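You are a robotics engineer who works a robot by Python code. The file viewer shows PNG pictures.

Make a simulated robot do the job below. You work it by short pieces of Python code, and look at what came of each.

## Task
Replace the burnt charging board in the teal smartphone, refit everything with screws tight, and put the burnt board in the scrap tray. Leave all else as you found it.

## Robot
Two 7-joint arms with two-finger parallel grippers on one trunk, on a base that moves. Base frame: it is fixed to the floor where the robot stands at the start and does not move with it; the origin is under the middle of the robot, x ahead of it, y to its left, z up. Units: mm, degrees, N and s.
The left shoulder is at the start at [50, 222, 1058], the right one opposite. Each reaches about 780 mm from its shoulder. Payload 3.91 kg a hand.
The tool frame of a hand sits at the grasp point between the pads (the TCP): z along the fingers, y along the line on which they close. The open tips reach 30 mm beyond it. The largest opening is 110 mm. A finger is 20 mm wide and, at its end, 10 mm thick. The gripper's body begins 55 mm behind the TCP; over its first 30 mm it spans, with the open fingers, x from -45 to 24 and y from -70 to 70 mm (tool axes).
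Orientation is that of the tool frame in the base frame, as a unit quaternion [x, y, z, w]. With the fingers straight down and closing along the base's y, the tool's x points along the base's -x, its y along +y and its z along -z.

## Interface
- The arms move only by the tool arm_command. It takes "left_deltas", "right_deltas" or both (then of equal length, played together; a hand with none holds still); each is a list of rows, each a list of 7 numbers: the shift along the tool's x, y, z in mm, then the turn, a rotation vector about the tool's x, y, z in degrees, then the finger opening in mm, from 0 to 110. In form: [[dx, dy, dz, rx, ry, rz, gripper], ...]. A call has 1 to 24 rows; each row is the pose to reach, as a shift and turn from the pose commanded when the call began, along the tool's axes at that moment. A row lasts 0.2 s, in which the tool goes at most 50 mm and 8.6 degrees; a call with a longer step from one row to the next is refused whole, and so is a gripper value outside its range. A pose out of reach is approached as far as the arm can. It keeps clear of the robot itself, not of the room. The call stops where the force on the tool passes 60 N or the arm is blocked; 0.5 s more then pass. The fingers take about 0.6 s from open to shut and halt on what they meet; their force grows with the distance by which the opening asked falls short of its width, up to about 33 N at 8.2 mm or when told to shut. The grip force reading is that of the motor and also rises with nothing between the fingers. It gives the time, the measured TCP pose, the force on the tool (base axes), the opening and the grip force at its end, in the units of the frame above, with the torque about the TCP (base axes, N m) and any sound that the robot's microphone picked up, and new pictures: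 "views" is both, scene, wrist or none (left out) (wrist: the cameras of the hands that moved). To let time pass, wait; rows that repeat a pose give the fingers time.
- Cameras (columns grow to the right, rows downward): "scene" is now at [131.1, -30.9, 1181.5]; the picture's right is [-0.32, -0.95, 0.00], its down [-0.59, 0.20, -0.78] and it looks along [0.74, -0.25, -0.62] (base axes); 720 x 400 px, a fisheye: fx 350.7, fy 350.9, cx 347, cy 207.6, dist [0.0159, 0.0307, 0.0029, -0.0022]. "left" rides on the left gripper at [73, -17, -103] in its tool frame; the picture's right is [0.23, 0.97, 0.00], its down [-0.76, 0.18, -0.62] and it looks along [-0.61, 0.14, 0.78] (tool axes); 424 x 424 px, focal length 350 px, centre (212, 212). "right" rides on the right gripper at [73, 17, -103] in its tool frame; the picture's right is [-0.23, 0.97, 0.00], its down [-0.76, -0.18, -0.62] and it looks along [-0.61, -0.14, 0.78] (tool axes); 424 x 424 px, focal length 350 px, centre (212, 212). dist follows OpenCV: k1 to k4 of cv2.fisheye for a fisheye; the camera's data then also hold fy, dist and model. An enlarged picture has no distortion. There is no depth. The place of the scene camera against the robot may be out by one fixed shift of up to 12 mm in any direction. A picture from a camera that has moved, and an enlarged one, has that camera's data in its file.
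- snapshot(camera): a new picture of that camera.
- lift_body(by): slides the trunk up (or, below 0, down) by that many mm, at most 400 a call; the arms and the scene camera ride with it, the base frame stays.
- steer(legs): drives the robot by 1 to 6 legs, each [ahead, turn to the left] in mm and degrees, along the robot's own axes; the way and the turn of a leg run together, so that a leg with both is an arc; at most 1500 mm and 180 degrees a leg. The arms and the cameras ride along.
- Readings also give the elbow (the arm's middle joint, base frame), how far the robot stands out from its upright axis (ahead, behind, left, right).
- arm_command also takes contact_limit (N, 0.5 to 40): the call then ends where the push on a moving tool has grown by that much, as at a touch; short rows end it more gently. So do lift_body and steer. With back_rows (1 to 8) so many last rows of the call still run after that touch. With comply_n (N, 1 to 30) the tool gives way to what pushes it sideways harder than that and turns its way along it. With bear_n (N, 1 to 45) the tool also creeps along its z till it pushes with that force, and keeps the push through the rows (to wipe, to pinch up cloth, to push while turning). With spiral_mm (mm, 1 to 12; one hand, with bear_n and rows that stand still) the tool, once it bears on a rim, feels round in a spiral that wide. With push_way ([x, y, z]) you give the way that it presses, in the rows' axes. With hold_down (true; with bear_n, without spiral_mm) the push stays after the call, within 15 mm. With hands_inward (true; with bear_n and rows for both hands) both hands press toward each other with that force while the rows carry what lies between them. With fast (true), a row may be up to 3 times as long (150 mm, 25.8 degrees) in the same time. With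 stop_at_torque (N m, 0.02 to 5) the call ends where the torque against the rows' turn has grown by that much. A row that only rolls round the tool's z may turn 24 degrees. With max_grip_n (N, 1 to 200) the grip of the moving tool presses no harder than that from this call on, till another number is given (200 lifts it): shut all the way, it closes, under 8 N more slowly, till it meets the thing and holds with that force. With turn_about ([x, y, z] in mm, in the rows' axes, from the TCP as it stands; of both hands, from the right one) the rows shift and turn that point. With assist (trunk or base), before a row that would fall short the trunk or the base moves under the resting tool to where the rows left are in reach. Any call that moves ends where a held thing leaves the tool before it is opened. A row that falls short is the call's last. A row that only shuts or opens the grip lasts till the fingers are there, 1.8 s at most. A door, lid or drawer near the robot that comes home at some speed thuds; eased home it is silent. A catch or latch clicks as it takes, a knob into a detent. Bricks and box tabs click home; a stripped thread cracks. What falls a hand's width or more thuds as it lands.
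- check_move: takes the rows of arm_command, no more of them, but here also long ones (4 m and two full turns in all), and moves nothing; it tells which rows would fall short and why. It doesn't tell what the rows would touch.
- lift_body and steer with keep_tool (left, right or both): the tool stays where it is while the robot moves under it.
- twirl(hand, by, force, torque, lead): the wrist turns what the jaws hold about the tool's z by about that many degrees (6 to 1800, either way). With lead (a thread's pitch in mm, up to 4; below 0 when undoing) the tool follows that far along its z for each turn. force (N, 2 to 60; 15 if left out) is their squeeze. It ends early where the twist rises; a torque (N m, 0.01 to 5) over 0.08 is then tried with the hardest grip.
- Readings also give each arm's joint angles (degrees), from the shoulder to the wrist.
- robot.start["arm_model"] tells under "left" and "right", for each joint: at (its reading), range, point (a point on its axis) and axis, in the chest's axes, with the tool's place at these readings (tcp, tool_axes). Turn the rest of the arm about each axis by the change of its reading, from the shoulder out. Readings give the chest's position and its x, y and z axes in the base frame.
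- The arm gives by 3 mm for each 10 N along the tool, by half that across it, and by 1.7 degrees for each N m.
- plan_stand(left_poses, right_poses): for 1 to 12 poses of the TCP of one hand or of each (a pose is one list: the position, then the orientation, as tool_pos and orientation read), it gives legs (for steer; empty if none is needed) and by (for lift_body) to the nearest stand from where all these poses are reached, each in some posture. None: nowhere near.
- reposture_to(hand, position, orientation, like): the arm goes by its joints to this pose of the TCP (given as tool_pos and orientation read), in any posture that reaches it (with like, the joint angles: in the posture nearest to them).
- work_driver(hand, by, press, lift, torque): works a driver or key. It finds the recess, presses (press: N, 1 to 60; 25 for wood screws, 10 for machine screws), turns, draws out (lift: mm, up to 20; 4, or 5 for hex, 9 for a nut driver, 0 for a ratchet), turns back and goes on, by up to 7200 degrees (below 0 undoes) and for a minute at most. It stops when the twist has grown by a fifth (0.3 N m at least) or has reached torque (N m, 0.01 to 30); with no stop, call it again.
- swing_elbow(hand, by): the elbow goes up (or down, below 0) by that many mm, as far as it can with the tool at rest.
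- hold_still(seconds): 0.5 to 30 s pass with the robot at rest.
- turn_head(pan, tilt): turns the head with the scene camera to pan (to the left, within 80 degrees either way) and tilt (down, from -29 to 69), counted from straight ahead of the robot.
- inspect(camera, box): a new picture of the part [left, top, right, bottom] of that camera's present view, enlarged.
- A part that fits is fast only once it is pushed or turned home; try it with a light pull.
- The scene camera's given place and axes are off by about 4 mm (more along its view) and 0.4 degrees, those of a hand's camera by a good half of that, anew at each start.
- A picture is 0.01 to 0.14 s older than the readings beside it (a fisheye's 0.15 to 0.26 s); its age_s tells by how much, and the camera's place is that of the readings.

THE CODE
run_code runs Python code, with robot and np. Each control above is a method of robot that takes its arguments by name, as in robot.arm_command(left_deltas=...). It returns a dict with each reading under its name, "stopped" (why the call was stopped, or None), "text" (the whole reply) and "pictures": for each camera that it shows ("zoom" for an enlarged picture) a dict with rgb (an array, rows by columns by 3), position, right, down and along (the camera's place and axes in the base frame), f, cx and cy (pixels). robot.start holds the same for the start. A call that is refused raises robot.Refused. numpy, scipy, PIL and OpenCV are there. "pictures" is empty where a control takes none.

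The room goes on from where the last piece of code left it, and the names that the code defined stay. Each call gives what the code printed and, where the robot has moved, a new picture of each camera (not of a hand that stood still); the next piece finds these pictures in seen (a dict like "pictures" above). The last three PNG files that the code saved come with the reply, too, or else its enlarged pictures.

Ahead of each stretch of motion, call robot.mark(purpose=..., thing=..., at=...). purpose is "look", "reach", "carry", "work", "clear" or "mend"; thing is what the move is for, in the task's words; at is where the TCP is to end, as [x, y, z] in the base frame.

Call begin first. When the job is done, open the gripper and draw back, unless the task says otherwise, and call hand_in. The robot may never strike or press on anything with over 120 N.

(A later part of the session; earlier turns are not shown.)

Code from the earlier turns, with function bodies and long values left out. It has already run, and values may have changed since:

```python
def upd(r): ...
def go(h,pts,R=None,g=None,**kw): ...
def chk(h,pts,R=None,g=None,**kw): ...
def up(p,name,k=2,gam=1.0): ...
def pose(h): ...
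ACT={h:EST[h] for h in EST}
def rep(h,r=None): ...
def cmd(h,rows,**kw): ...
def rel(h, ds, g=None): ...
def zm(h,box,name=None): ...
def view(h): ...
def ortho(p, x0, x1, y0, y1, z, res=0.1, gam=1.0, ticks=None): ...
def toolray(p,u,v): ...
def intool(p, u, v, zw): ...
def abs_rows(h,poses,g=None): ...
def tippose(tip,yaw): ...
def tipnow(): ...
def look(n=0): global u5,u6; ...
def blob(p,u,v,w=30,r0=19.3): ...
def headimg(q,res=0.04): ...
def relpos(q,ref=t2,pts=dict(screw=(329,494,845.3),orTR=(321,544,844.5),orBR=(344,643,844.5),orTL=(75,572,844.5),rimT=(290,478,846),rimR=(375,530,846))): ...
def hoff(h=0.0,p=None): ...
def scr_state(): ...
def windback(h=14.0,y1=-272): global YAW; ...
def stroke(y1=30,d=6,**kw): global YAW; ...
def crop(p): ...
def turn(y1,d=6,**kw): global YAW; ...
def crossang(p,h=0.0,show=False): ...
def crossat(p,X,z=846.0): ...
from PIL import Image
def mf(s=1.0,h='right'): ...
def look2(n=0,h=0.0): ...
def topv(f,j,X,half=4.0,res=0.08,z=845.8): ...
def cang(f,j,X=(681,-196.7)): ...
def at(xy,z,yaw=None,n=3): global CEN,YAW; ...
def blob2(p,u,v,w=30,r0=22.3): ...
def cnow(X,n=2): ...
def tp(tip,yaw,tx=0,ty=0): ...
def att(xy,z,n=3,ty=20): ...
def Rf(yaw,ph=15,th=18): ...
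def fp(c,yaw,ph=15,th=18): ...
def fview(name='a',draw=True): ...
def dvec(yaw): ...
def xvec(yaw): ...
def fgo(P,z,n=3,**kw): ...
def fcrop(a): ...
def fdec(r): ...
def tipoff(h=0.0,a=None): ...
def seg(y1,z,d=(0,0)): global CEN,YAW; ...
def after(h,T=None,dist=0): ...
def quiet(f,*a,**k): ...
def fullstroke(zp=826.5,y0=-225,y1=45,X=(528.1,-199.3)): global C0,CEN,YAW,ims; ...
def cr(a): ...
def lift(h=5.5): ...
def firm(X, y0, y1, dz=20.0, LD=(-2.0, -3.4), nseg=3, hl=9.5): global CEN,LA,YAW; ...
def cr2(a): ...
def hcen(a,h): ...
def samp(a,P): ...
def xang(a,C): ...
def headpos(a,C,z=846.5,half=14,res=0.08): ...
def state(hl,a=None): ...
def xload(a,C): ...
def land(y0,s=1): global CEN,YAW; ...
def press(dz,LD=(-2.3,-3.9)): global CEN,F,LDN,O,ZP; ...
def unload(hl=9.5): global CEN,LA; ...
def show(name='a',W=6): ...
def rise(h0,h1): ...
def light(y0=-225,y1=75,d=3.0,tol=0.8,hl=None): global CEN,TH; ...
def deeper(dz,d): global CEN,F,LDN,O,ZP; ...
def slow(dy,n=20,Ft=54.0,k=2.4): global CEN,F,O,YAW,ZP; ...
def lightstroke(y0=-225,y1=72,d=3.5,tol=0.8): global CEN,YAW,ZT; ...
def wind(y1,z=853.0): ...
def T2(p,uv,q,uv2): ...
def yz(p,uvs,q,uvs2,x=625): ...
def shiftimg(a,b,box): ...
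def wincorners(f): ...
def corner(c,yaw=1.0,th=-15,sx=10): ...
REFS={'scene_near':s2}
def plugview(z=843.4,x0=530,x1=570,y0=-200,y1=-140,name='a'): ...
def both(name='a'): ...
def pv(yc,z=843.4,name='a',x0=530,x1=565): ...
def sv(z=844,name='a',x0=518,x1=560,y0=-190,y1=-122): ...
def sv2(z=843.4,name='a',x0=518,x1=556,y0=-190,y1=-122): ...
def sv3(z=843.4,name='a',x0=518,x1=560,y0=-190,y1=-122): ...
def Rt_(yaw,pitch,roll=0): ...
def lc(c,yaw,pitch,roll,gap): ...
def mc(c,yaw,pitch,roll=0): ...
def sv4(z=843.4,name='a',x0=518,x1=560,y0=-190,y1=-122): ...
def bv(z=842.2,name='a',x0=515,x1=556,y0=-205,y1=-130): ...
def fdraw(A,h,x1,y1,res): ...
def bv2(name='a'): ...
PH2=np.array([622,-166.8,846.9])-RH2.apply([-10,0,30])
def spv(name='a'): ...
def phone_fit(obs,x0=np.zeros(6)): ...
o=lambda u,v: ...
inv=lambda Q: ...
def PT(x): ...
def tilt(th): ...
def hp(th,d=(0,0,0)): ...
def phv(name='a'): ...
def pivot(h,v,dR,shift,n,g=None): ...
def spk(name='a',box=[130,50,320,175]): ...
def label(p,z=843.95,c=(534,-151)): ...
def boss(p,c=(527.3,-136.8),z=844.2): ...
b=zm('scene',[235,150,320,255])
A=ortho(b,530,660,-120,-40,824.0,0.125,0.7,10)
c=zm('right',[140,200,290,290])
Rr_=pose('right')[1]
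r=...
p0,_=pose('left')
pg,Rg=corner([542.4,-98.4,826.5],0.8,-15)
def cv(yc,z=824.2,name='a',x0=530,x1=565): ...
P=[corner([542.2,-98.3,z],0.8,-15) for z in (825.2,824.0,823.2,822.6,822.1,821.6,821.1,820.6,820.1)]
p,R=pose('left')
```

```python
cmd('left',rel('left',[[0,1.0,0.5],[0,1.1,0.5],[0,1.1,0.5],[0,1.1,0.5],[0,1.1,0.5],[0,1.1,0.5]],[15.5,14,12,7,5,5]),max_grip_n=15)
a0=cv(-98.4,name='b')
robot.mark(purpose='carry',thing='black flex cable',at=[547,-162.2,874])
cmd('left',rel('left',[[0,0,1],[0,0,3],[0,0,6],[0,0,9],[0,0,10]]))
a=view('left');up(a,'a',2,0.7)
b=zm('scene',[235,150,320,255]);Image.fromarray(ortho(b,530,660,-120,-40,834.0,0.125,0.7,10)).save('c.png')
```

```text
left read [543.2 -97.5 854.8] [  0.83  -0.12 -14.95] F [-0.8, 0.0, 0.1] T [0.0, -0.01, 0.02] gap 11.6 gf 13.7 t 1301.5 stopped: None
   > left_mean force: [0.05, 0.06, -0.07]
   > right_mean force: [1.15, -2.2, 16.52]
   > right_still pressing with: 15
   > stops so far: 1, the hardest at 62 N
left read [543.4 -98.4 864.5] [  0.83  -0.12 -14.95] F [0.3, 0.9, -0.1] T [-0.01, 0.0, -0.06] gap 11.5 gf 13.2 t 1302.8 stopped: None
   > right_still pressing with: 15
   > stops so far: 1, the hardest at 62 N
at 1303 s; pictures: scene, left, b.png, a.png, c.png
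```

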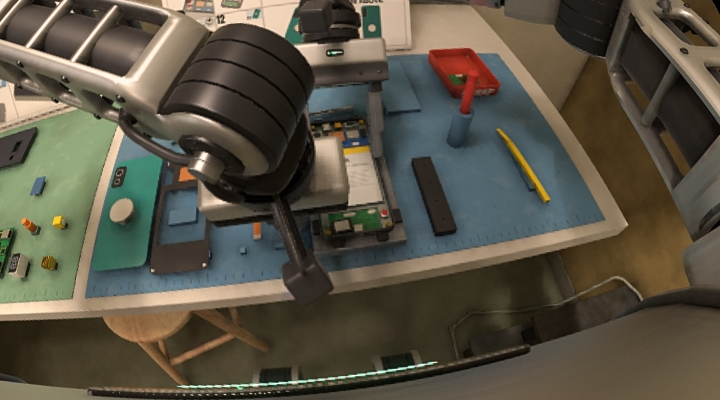

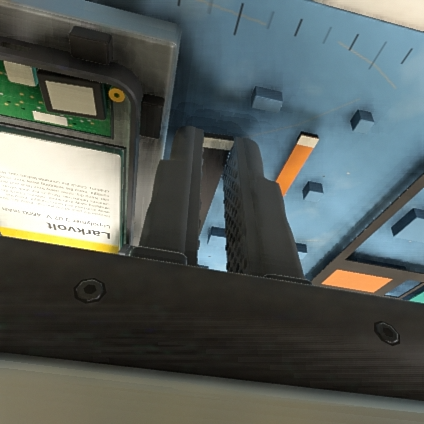

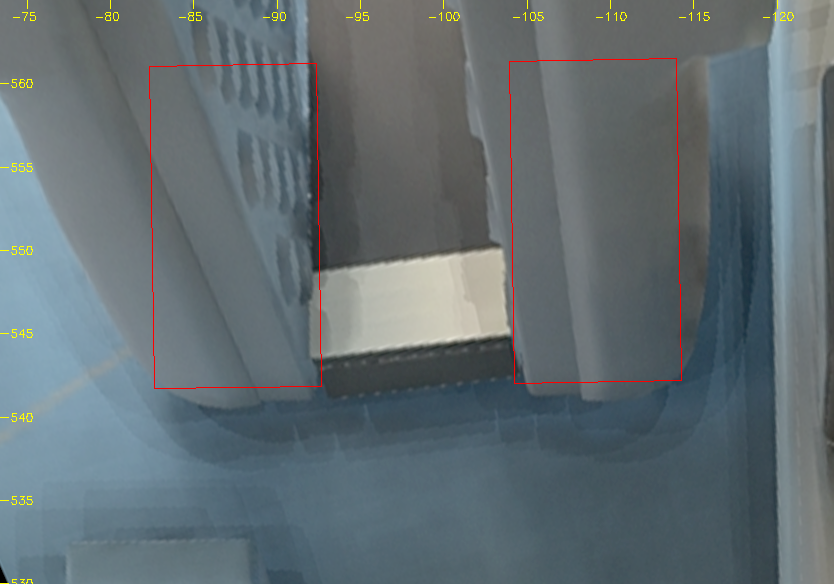

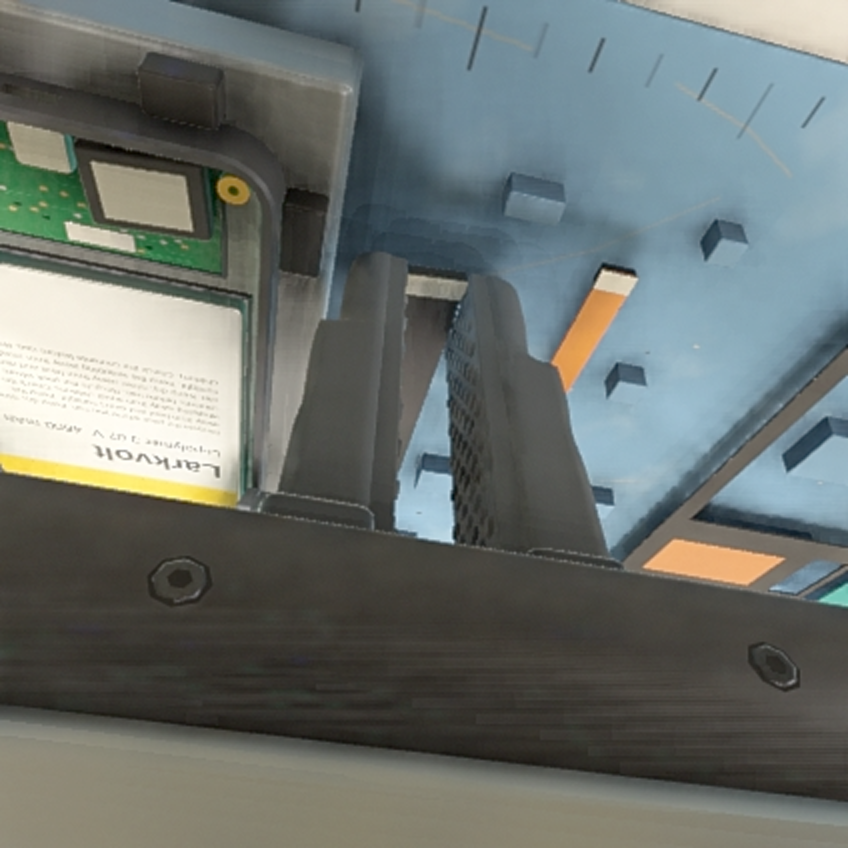

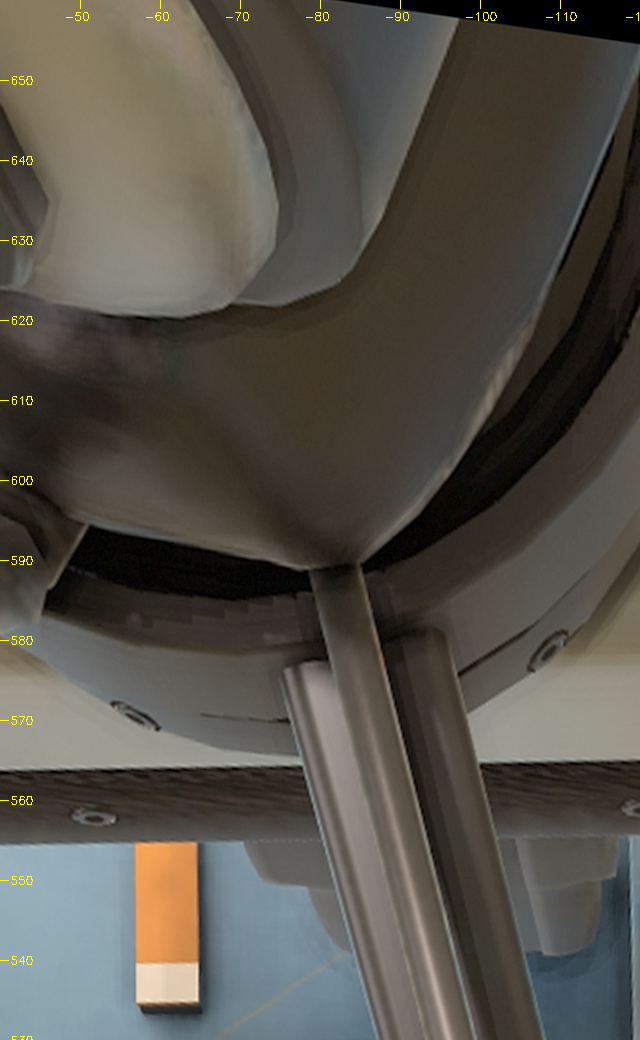

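```python
c=view('right');up(c,'a',2,0.7)
a=zm('left',[170,100,270,200]);up(a,'b',2,0.6)
d=zm('right',[270,0,424,154]);up(d,'c',2,0.6)
```

```text
at 1303 s; pictures: a.png, b.png, c.png
```

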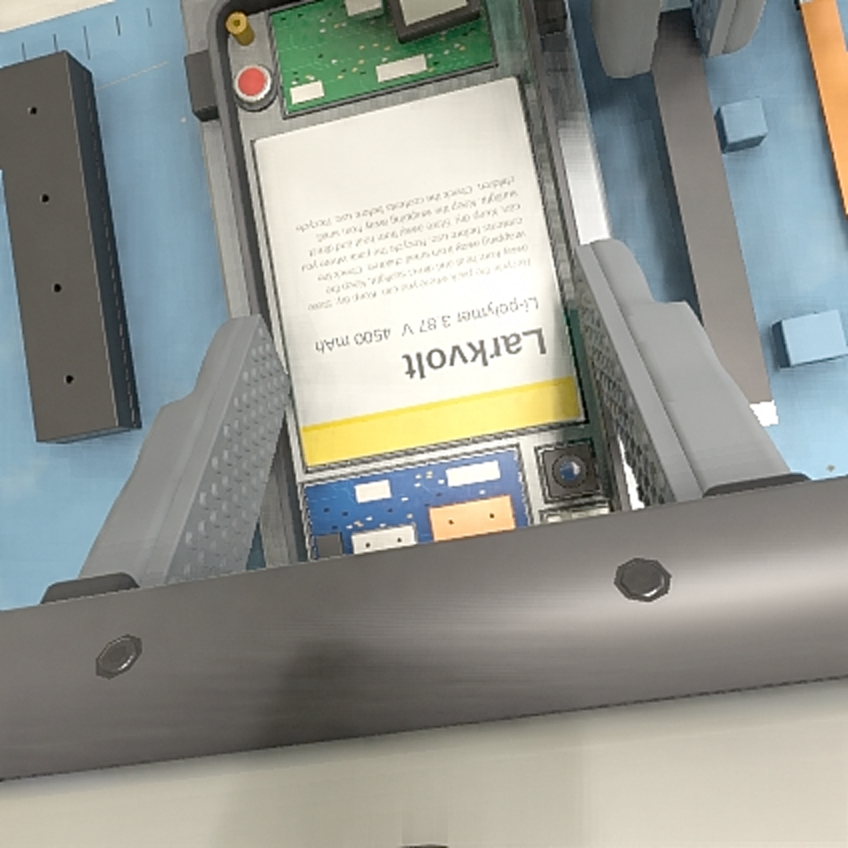

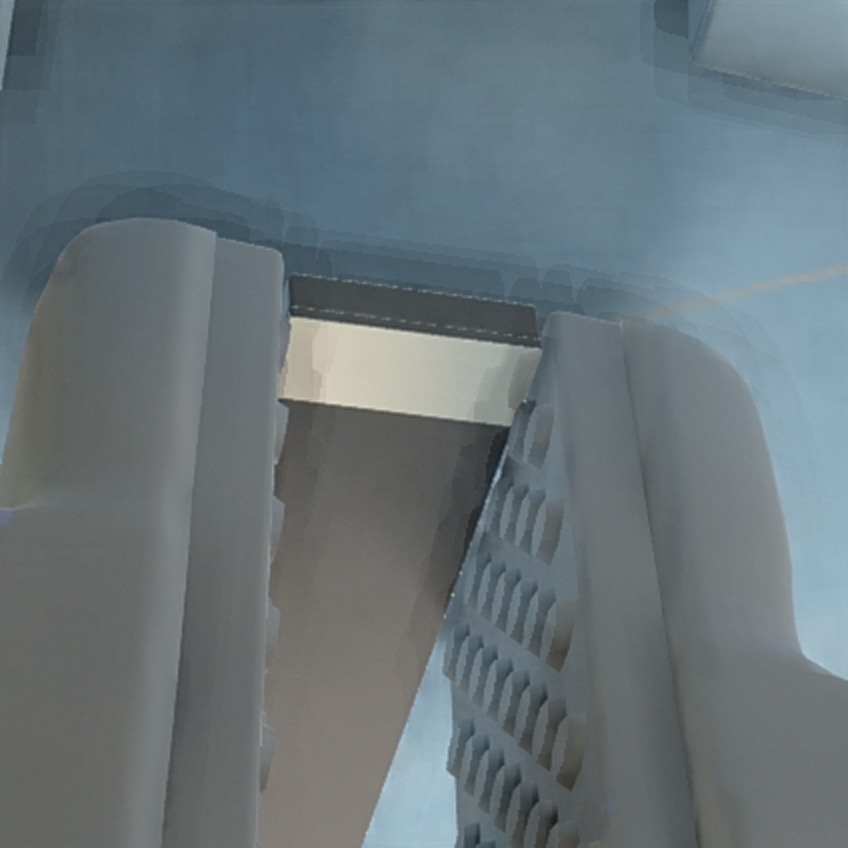

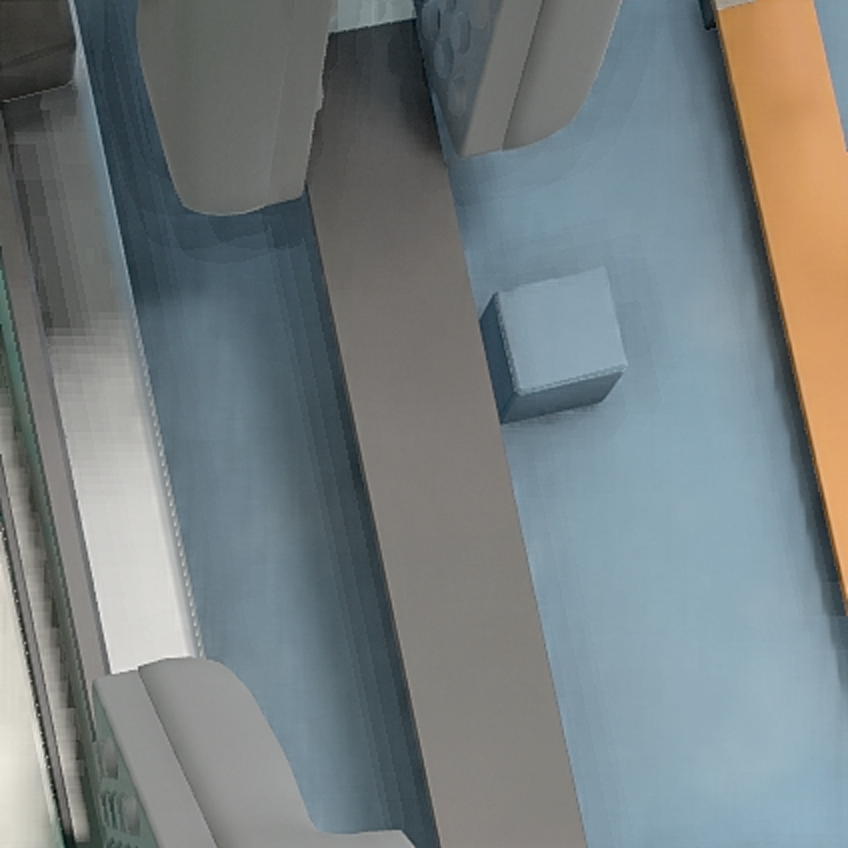

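```python
p0,R0=pose('left')
c=lambda x,y,z: corner([x,y,z],0.9,-15)[0]
Rg=corner([0,0,0],0.9,-15)[1]
pts=[c(515,-98.5,851),c(491,-101,856),c(491,-162.2,856),c(535,-162.2,853),c(545.2,-162.2,846.5)]
chk('left',pts,Rg,n=20,rnd=14)
go('left',pts,Rg,n=20,rnd=14,hold=1)
def cab(name='a',zn=846,zf=846,yc=-165,z0=840.8):
    a=zm('left',[160,80,290,190]);b=zm('right',[150,190,290,290]);b2=zm('right',[140,0,280,90])
    A=fdraw(ortho(a,530,565,yc-20,yc+20,zn,0.08,0.6,5),'left',565,yc+20,0.08);A0=ortho(a,530,565,yc-20,yc+20,z0,0.08,0.6,5)
    B=ortho(b,630,665,yc-20,yc+20,zf,0.08,0.6,5);B0=ortho(b,630,665,yc-20,yc+20,z0,0.08,0.6,5)
    D=ortho(b2,535,570,yc-20,yc+20,zn,0.08,0.6,5);D0=ortho(b2,535,570,yc-20,yc+20,z0,0.08,0.6,5)
    Image.fromarray(np.vstack([np.hstack([B,B0]),np.hstack([A,A0]),np.hstack([D,D0])])).save(name+'.png');return a,b,b2
a,b,b2=cab(zn=851,zf=848.5)
```

```text
every row is in reach
left read [ 546.4 -161.1  878. ] [  0.82  -0.12 -14.93] F [-0.2, 0.0, -0.3] T [0.03, 0.0, -0.03] gap 11.5 gf 13.7 t 1307.4 stopped: None
   > right_still pressing with: 15
   > stops so far: 1, the hardest at 62 N
at 1307 s; pictures: scene, left, a.png
```

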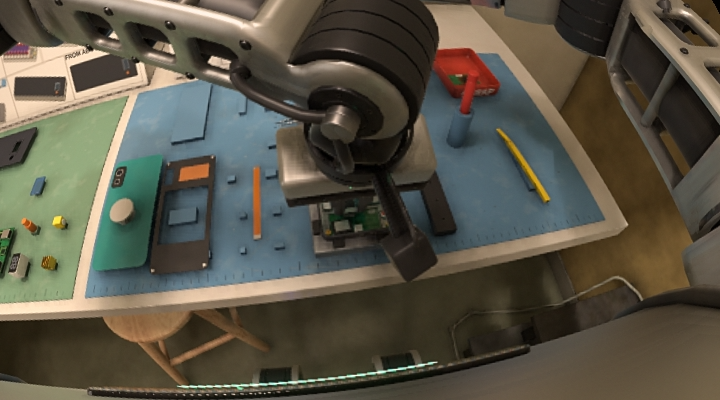

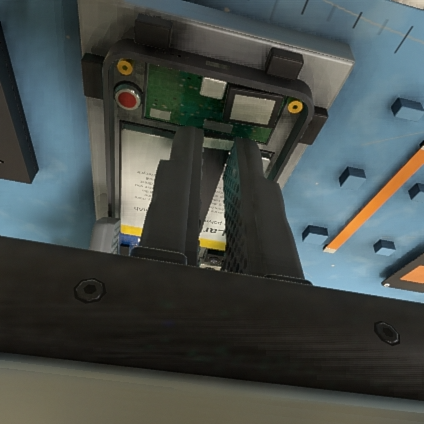

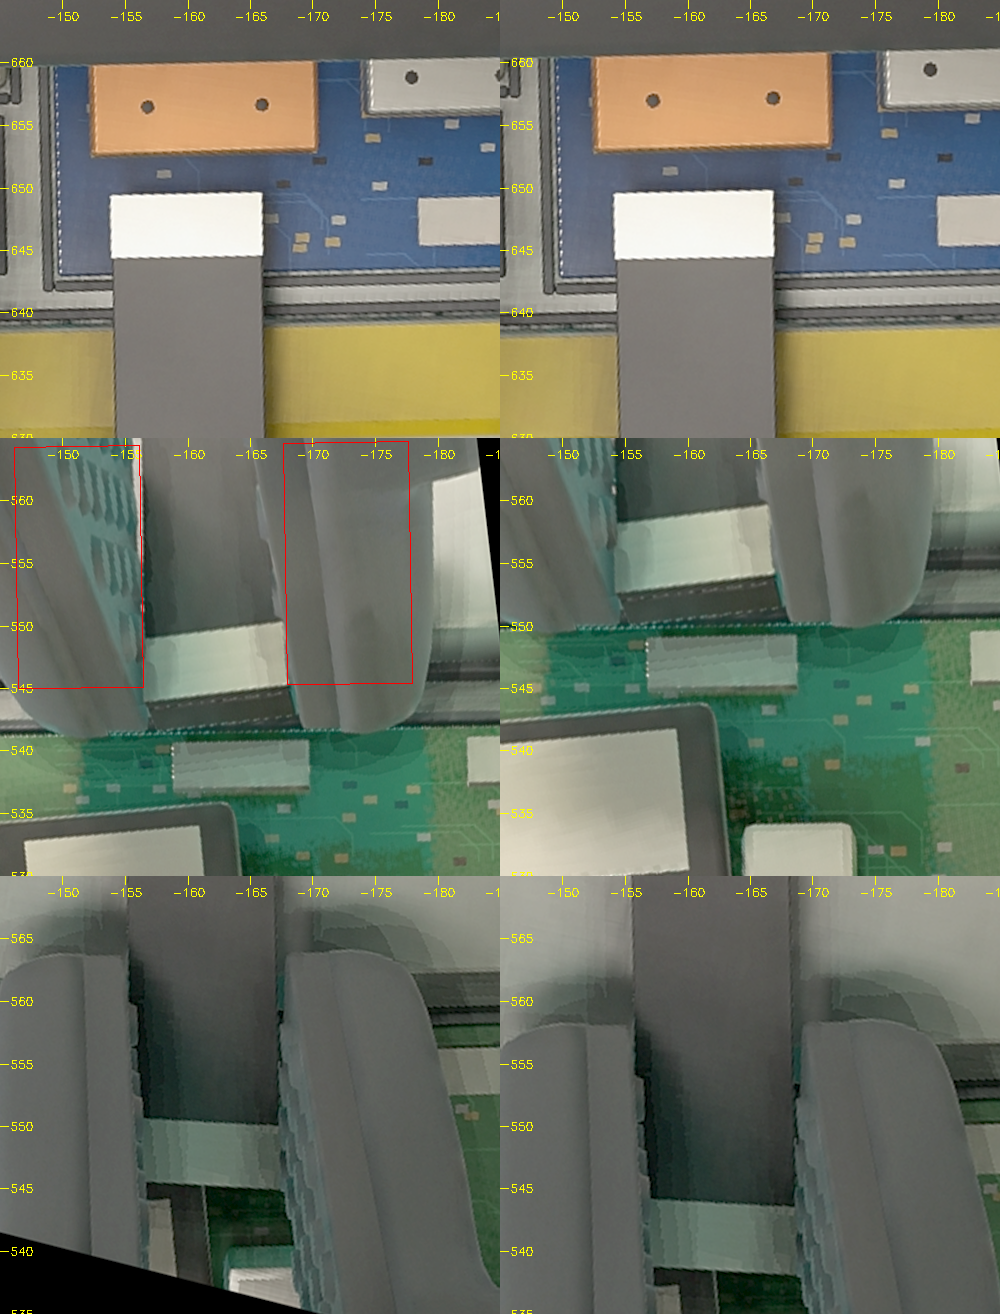

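```python
P=[corner([545.2,-162.55,z],0.9,-15) for z in (845,843.6,842.6,841.9,841.3,840.7,840.1,839.5,838.9)]
cmd('left',abs_rows('left',P),contact_limit=2.2)
p,R=pose('left');print('corner',p+R.apply([10,0,30]))
a,b,b2=cab(zn=845.2,zf=843.4)
```

```text
left read [ 546.1 -162.2  872.4] [  0.83  -0.12 -14.95] F [-0.1, 0.9, -0.4] T [0.03, -0.03, 0.02] gap 11.5 gf 13.6 t 1309.9 stopped: stopped in row 9 (left hand): the force on the tool changed by as much as was asked; the commanded pose now lies on the row's line, as far along as the tool got
   > right_still pressing with: 15
   > stops so far: 1, the hardest at 62 N
   > stopped in row 9 (left hand): the force on the tool changed by as much as was asked; the commanded pose now lies on the row's line, as far along as the tool got
   est [ 546.62 -162.02  873.4 ]
corner [ 544.74 -162.2   841.84]
at 1310 s; pictures: scene, left, a.png
```

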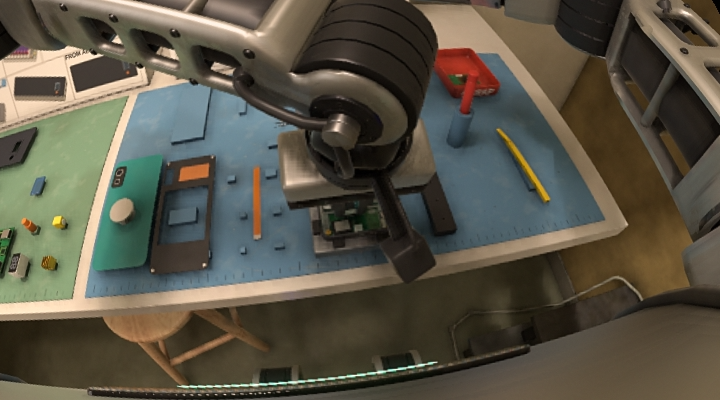

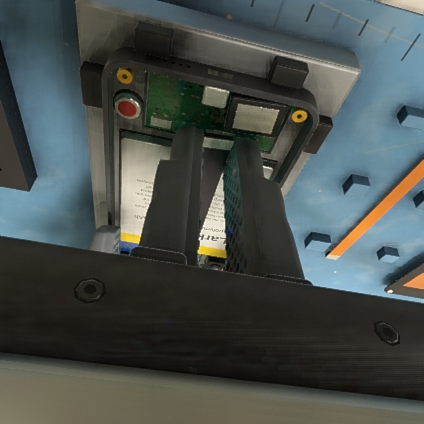

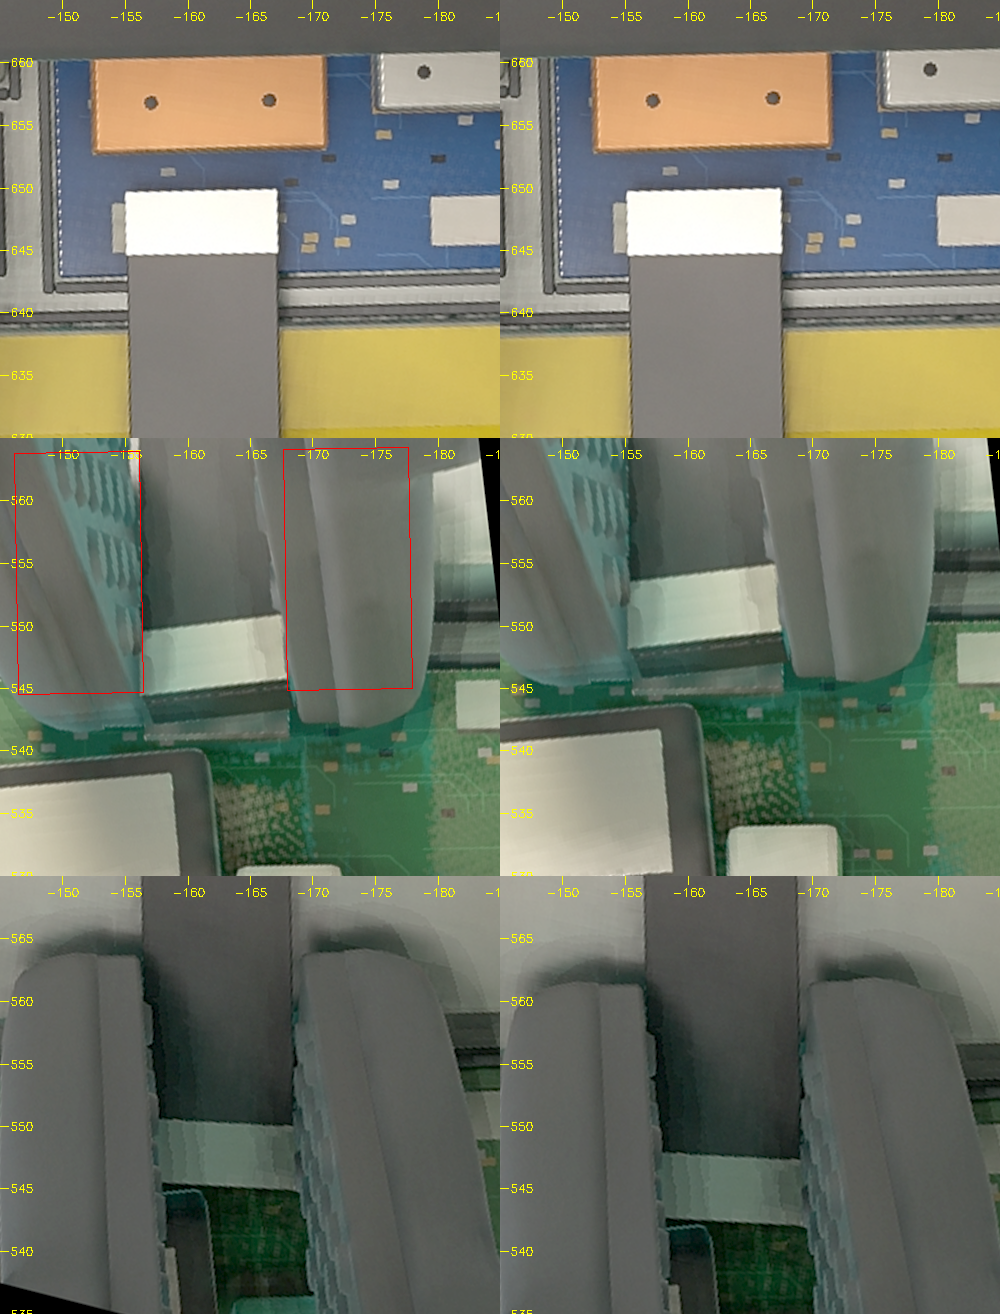

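```python
cmd('left',rel('left',[[0,0.3,0.3],[0,0.6,0.3],[0,0.7,0.2],[0,0.7,0.2]]))
a,b,b2=cab(zn=845.2,zf=843.4)
```

```text
left read [ 547.4 -162.5  871.8] [  0.71  -0.14 -15.17] F [0.0, -0.1, 0.8] T [0.01, -0.02, -0.03] gap 11.5 gf 13.8 t 1310.7 stopped: None
   > right_still pressing with: 15
   > stops so far: 1, the hardest at 62 N
at 1311 s; pictures: scene, a.png
```

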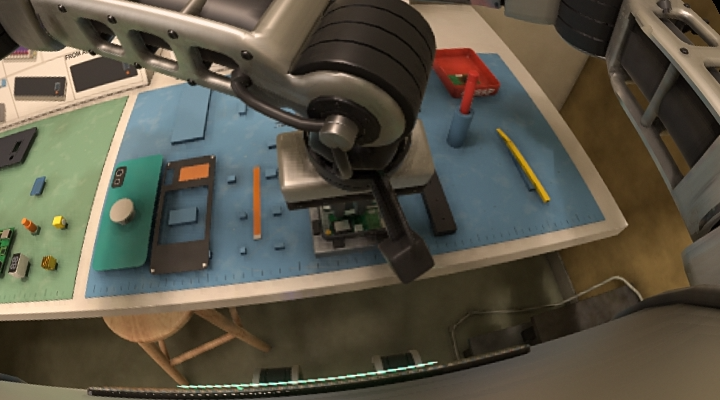

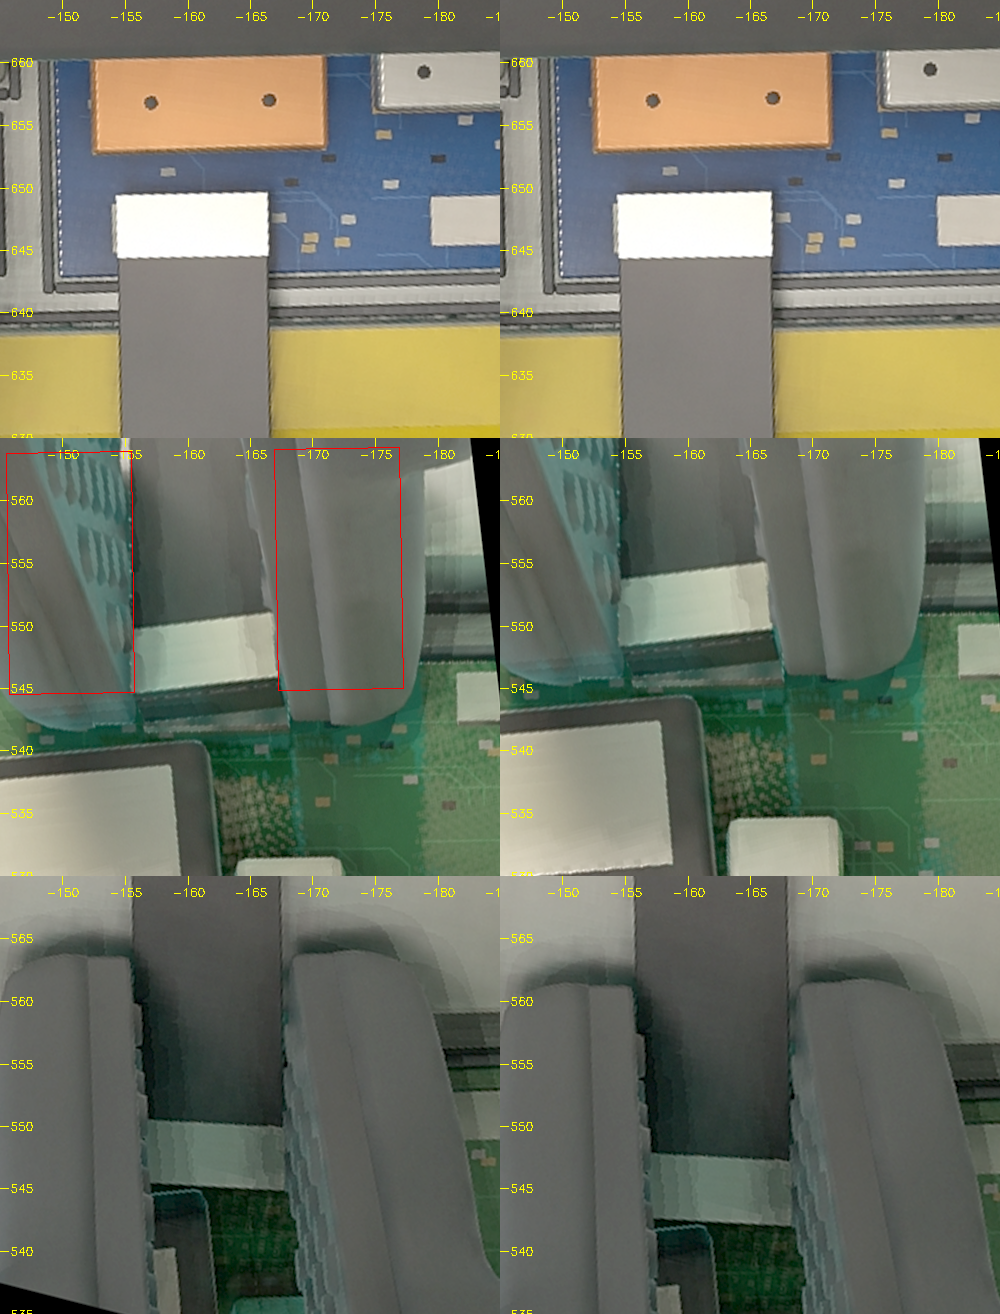

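```python
cmd('left',rel('left',[[0,0,0]]*4+[[0,0,1.5],[0,0,3.5],[0,0,5],[0,0,5]],[11.8,13,14.5,15.5,15.5,15.5,15.5,15.5]))
a,b,b2=cab(zn=843.4,zf=843.4)
```

```text
left read [ 546.4 -159.2  877.4] [  0.71  -0.14 -15.29] F [-0.3, 1.8, 0.3] T [0.01, -0.02, 0.01] gap 15.5 gf 0.1 t 1312.5 stopped: None
   > right_still pressing with: 15
   > stops so far: 1, the hardest at 62 N
at 1313 s; pictures: scene, left, a.png
```

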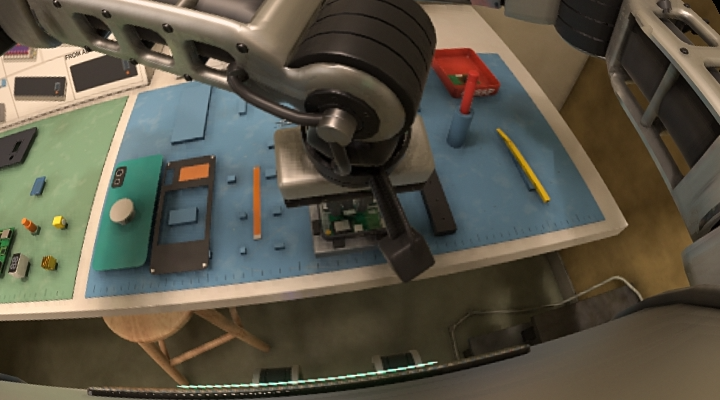

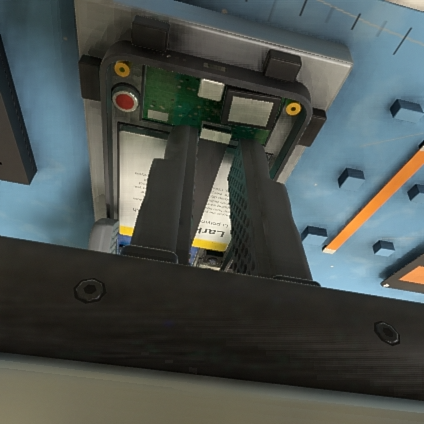

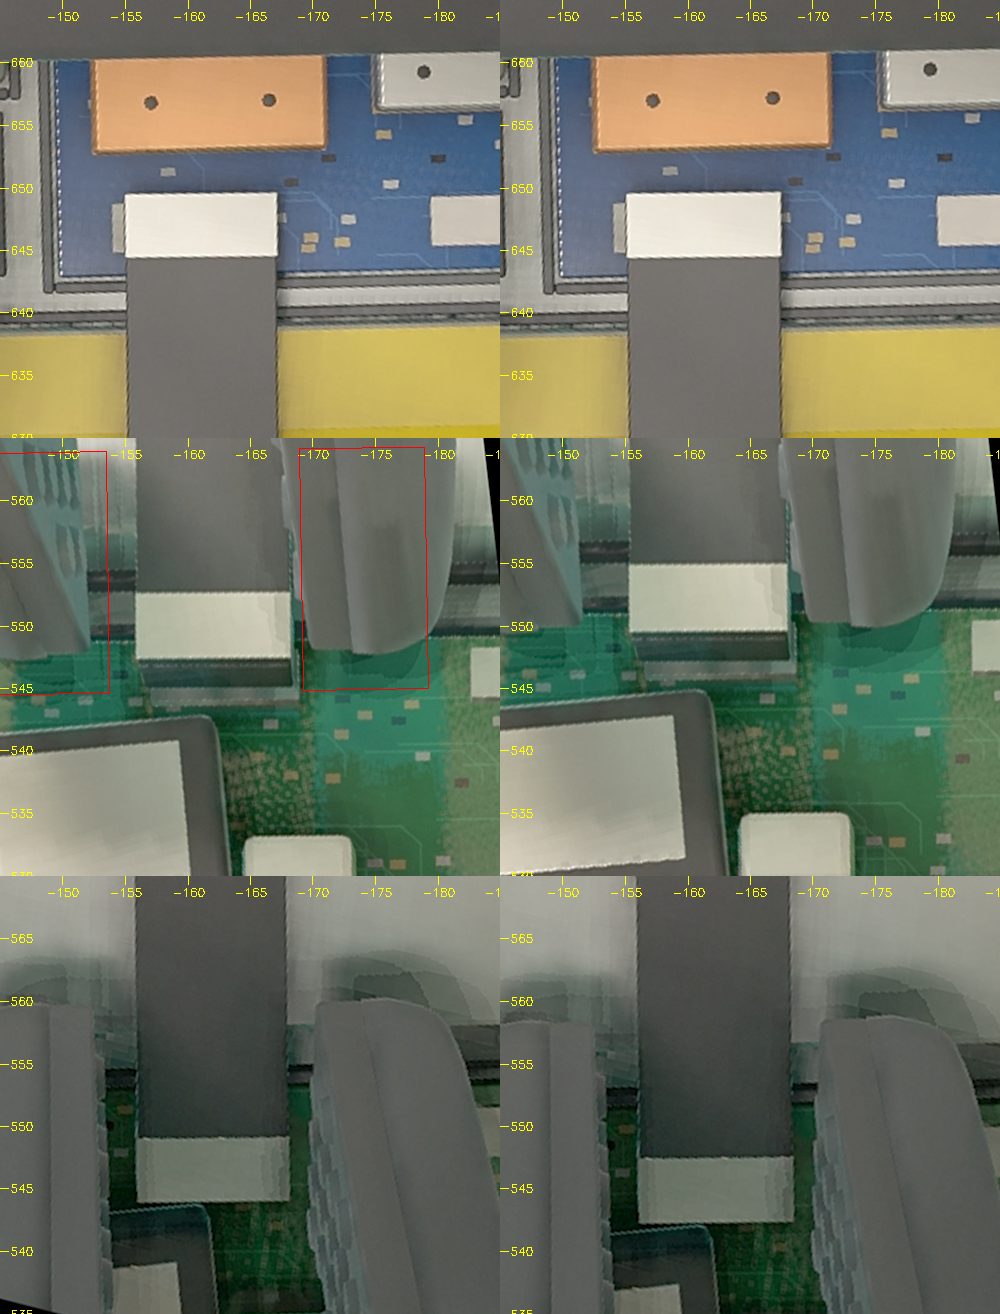

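```python
robot.mark(purpose='work',thing='black flex cable',at=[548.5,-162,874])
Rg=corner([0,0,0],0.9,-15)[1];c=lambda x,y,z: corner([x,y,z],0.9,-15)[0]
go('left',[c(547.3,-162.2,848.6)],Rg,1.0,n=4,gspan=(0.1,1),hold=1)
P=[corner([547.3,-162.2,z],0.9,-15) for z in (847.4,846.4,845.7,845.0,844.3,843.6,842.9,842.2,841.5)]
cmd('left',abs_rows('left',P),contact_limit=6)
p,R=ACT['left'];print('corner',p+R.apply([10,0,30]))
a,b,b2=cab(zn=843.4,zf=843.4)
```

```text
left read [ 550.  -161.6  878.1] [  0.67   0.2  -15.06] F [0.3, -0.2, -0.4] T [0.02, -0.03, 0.01] gap 0.0 gf 13.8 t 1313.9 stopped: None
   > right_still pressing with: 15
   > stops so far: 1, the hardest at 62 N
left read [ 549.4 -161.8  875.7] [  0.67   0.2  -15.06] F [-1.2, 0.9, 0.0] T [-0.01, 0.03, 0.02] gap 0.0 gf 13.9 t 1316.1 stopped: stopped in row 8 (left hand): the force on the tool changed by as much as was asked; the commanded pose now lies on the row's line, as far along as the tool got
   > right_still pressing with: 15
   > stops so far: 1, the hardest at 62 N
   > stopped in row 8 (left hand): the force on the tool changed by as much as was asked; the commanded pose now lies on the row's line, as far along as the tool got
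   est [ 549.43 -162.34  875.85]
corner [ 547.59 -162.41  844.28]
at 1316 s; pictures: scene, left, a.png
```

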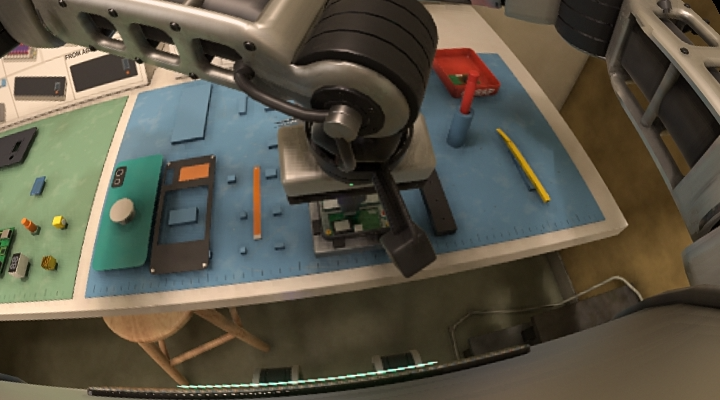

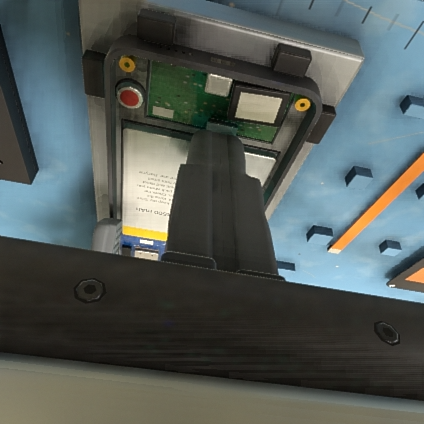

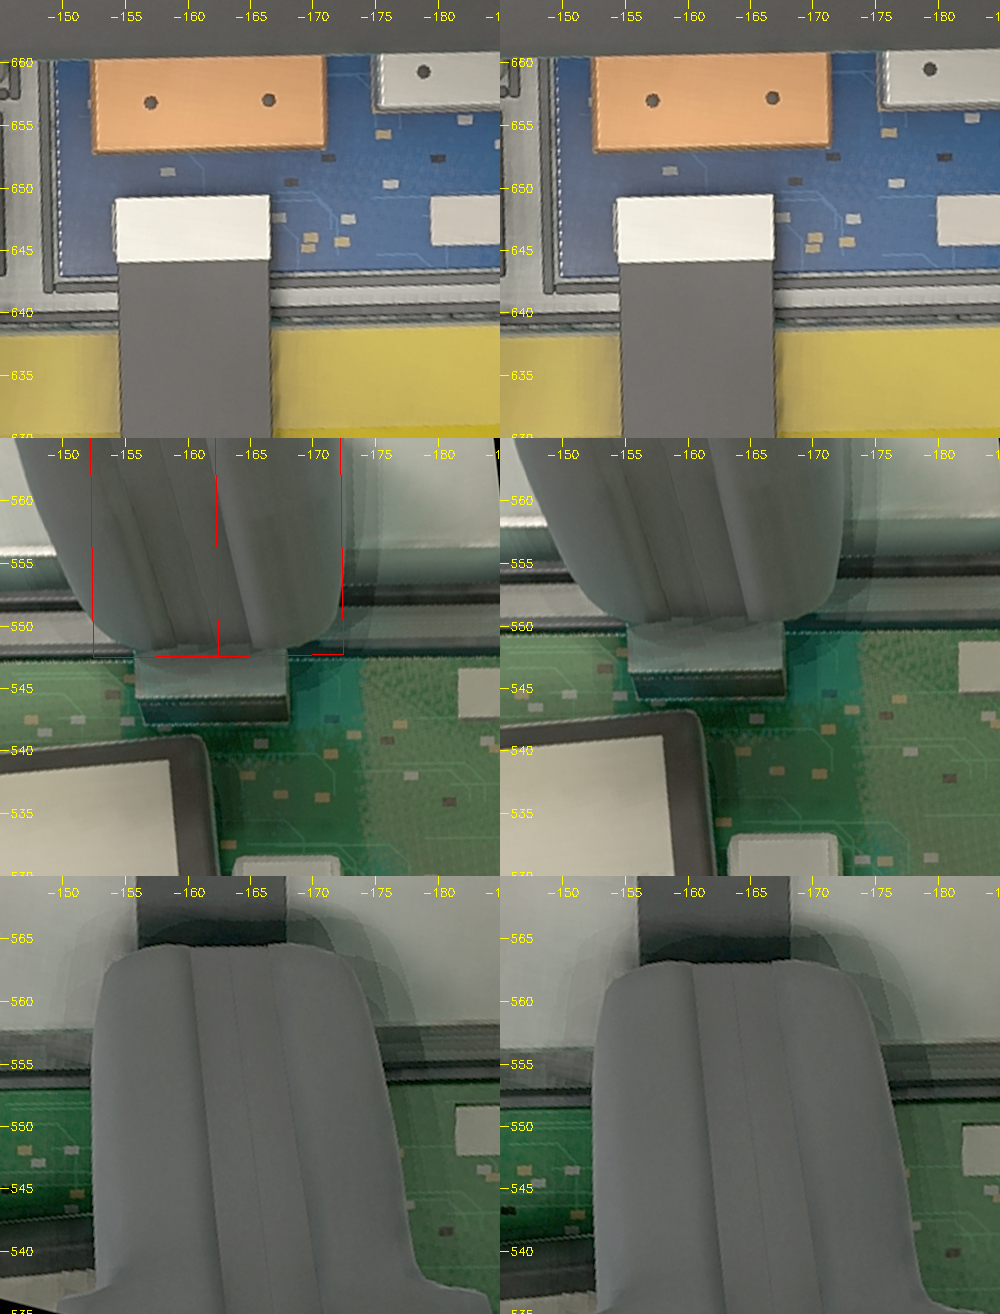

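```python
robot.mark(purpose='work',thing='black flex cable',at=[586,-161.6,875])
Rg=corner([0,0,0],0.9,-18)[1];c=lambda x,y,z: corner([x,y,z],0.9,-18)[0]
p0,_=pose('left')
pts=[p0+[0,0,5.5],c(584,-161.6,850),c(586,-161.6,847.3)]
chk('left',pts,Rg,n=8,rnd=4)
go('left',pts,Rg,n=8,rnd=4,rspan=(0.15,0.85),hold=1)
a,b,b2=cab(zn=843.4,zf=843.4)
```

```text
every row is in reach
left read [ 586.  -160.4  878.3] [  0.96  -0.2  -17.95] F [0.0, 0.3, 0.0] T [0.0, 0.03, 0.0] gap 0.0 gf 13.3 t 1317.9 stopped: None
   > right_still pressing with: 15
   > stops so far: 1, the hardest at 62 N
at 1318 s; pictures: scene, left, a.png
```

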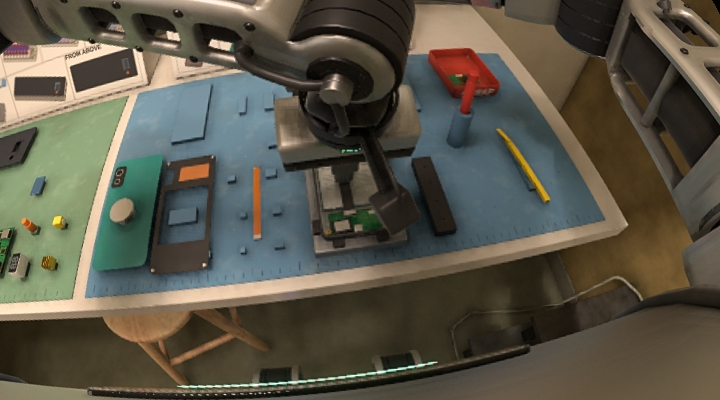

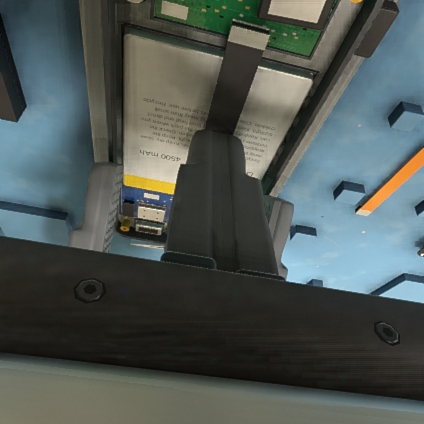

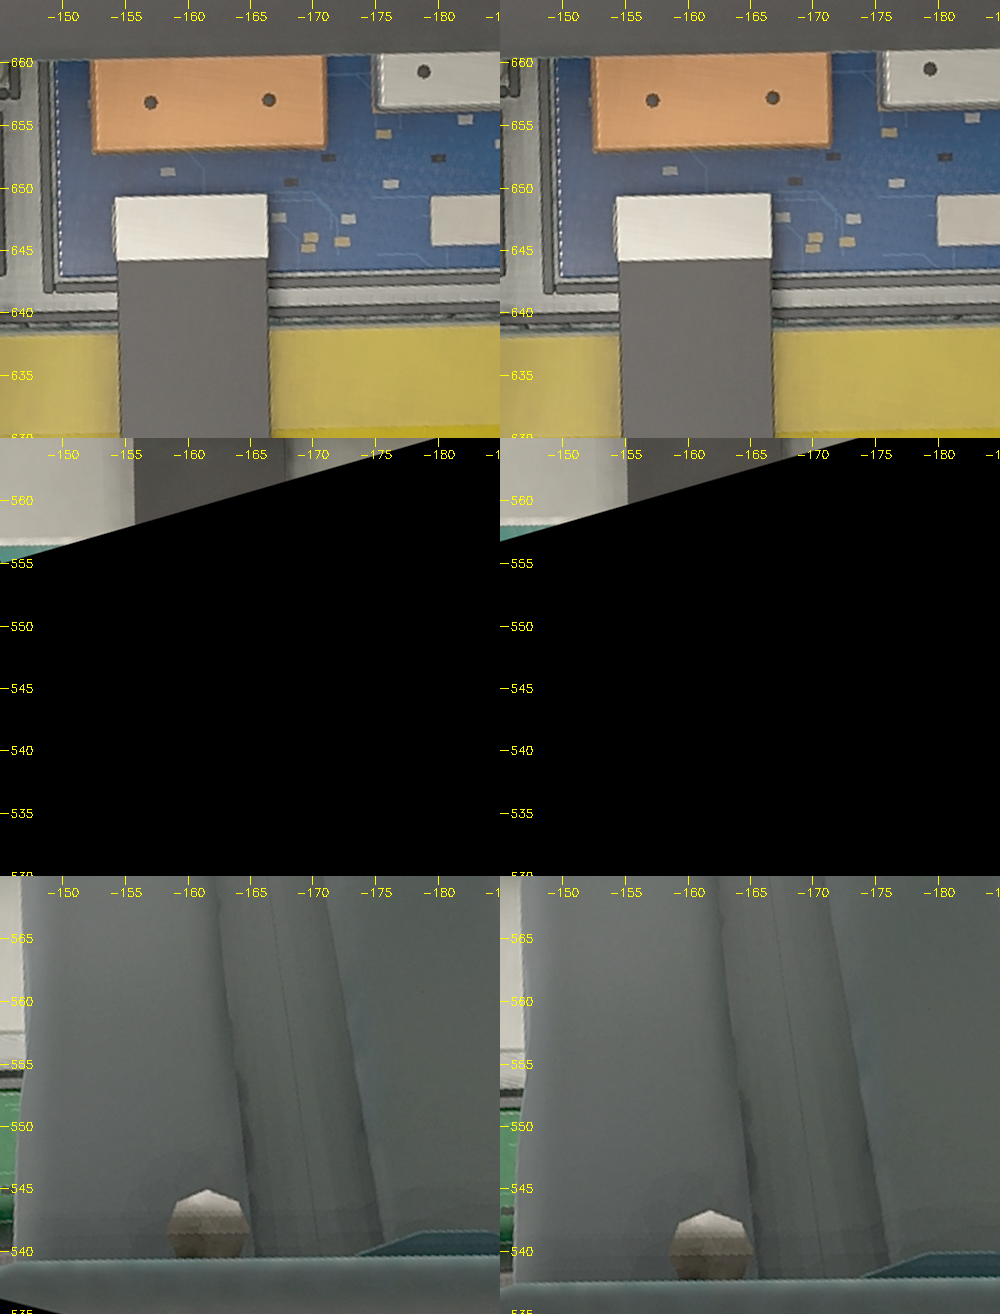

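```python
P=[corner([586,-161.6,z],0.9,-18) for z in (846.3,845.5,844.8,844.1,843.4,842.7,842.0,841.3,840.6,840)]
cmd('left',abs_rows('left',P),contact_limit=8)
p,R=ACT['left'];print('corner',p+R.apply([10,0,30]))
def cab2(name='a',yc=-165):
    a=zm('left',[170,0,310,110]);b=zm('right',[150,190,290,290]);s=zm('scene',[320,195,385,240])
    Image.fromarray(np.vstack([ortho(b,635,660,yc-25,yc+25,843.4,0.06,0.6,5),ortho(a,535,560,yc-25,yc+25,843.4,0.06,0.6,5),ortho(s,535,560,yc-25,yc+25,843.4,0.06,0.6,5)])).save(name+'.png');return a,b,s
a,b,s=cab2()
```

```text
left read [ 585.5 -160.3  876.2] [  0.96  -0.2  -17.95] F [-0.2, 0.3, 0.3] T [-0.03, 0.02, 0.01] gap 0.0 gf 13.6 t 1320.5 stopped: stopped in row 10 (left hand): the force on the tool changed by as much as was asked; the commanded pose now lies on the row's line, as far along as the tool got
   > right_still pressing with: 15
   > heard: snap
   > stops so far: 1, the hardest at 62 N
   > stopped in row 10 (left hand): the force on the tool changed by as much as was asked; the commanded pose now lies on the row's line, as far along as the tool got
   est [ 586.46 -160.57  876.03]
corner [ 586.22 -160.88  844.41]
at 1320 s; pictures: scene, a.png
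```

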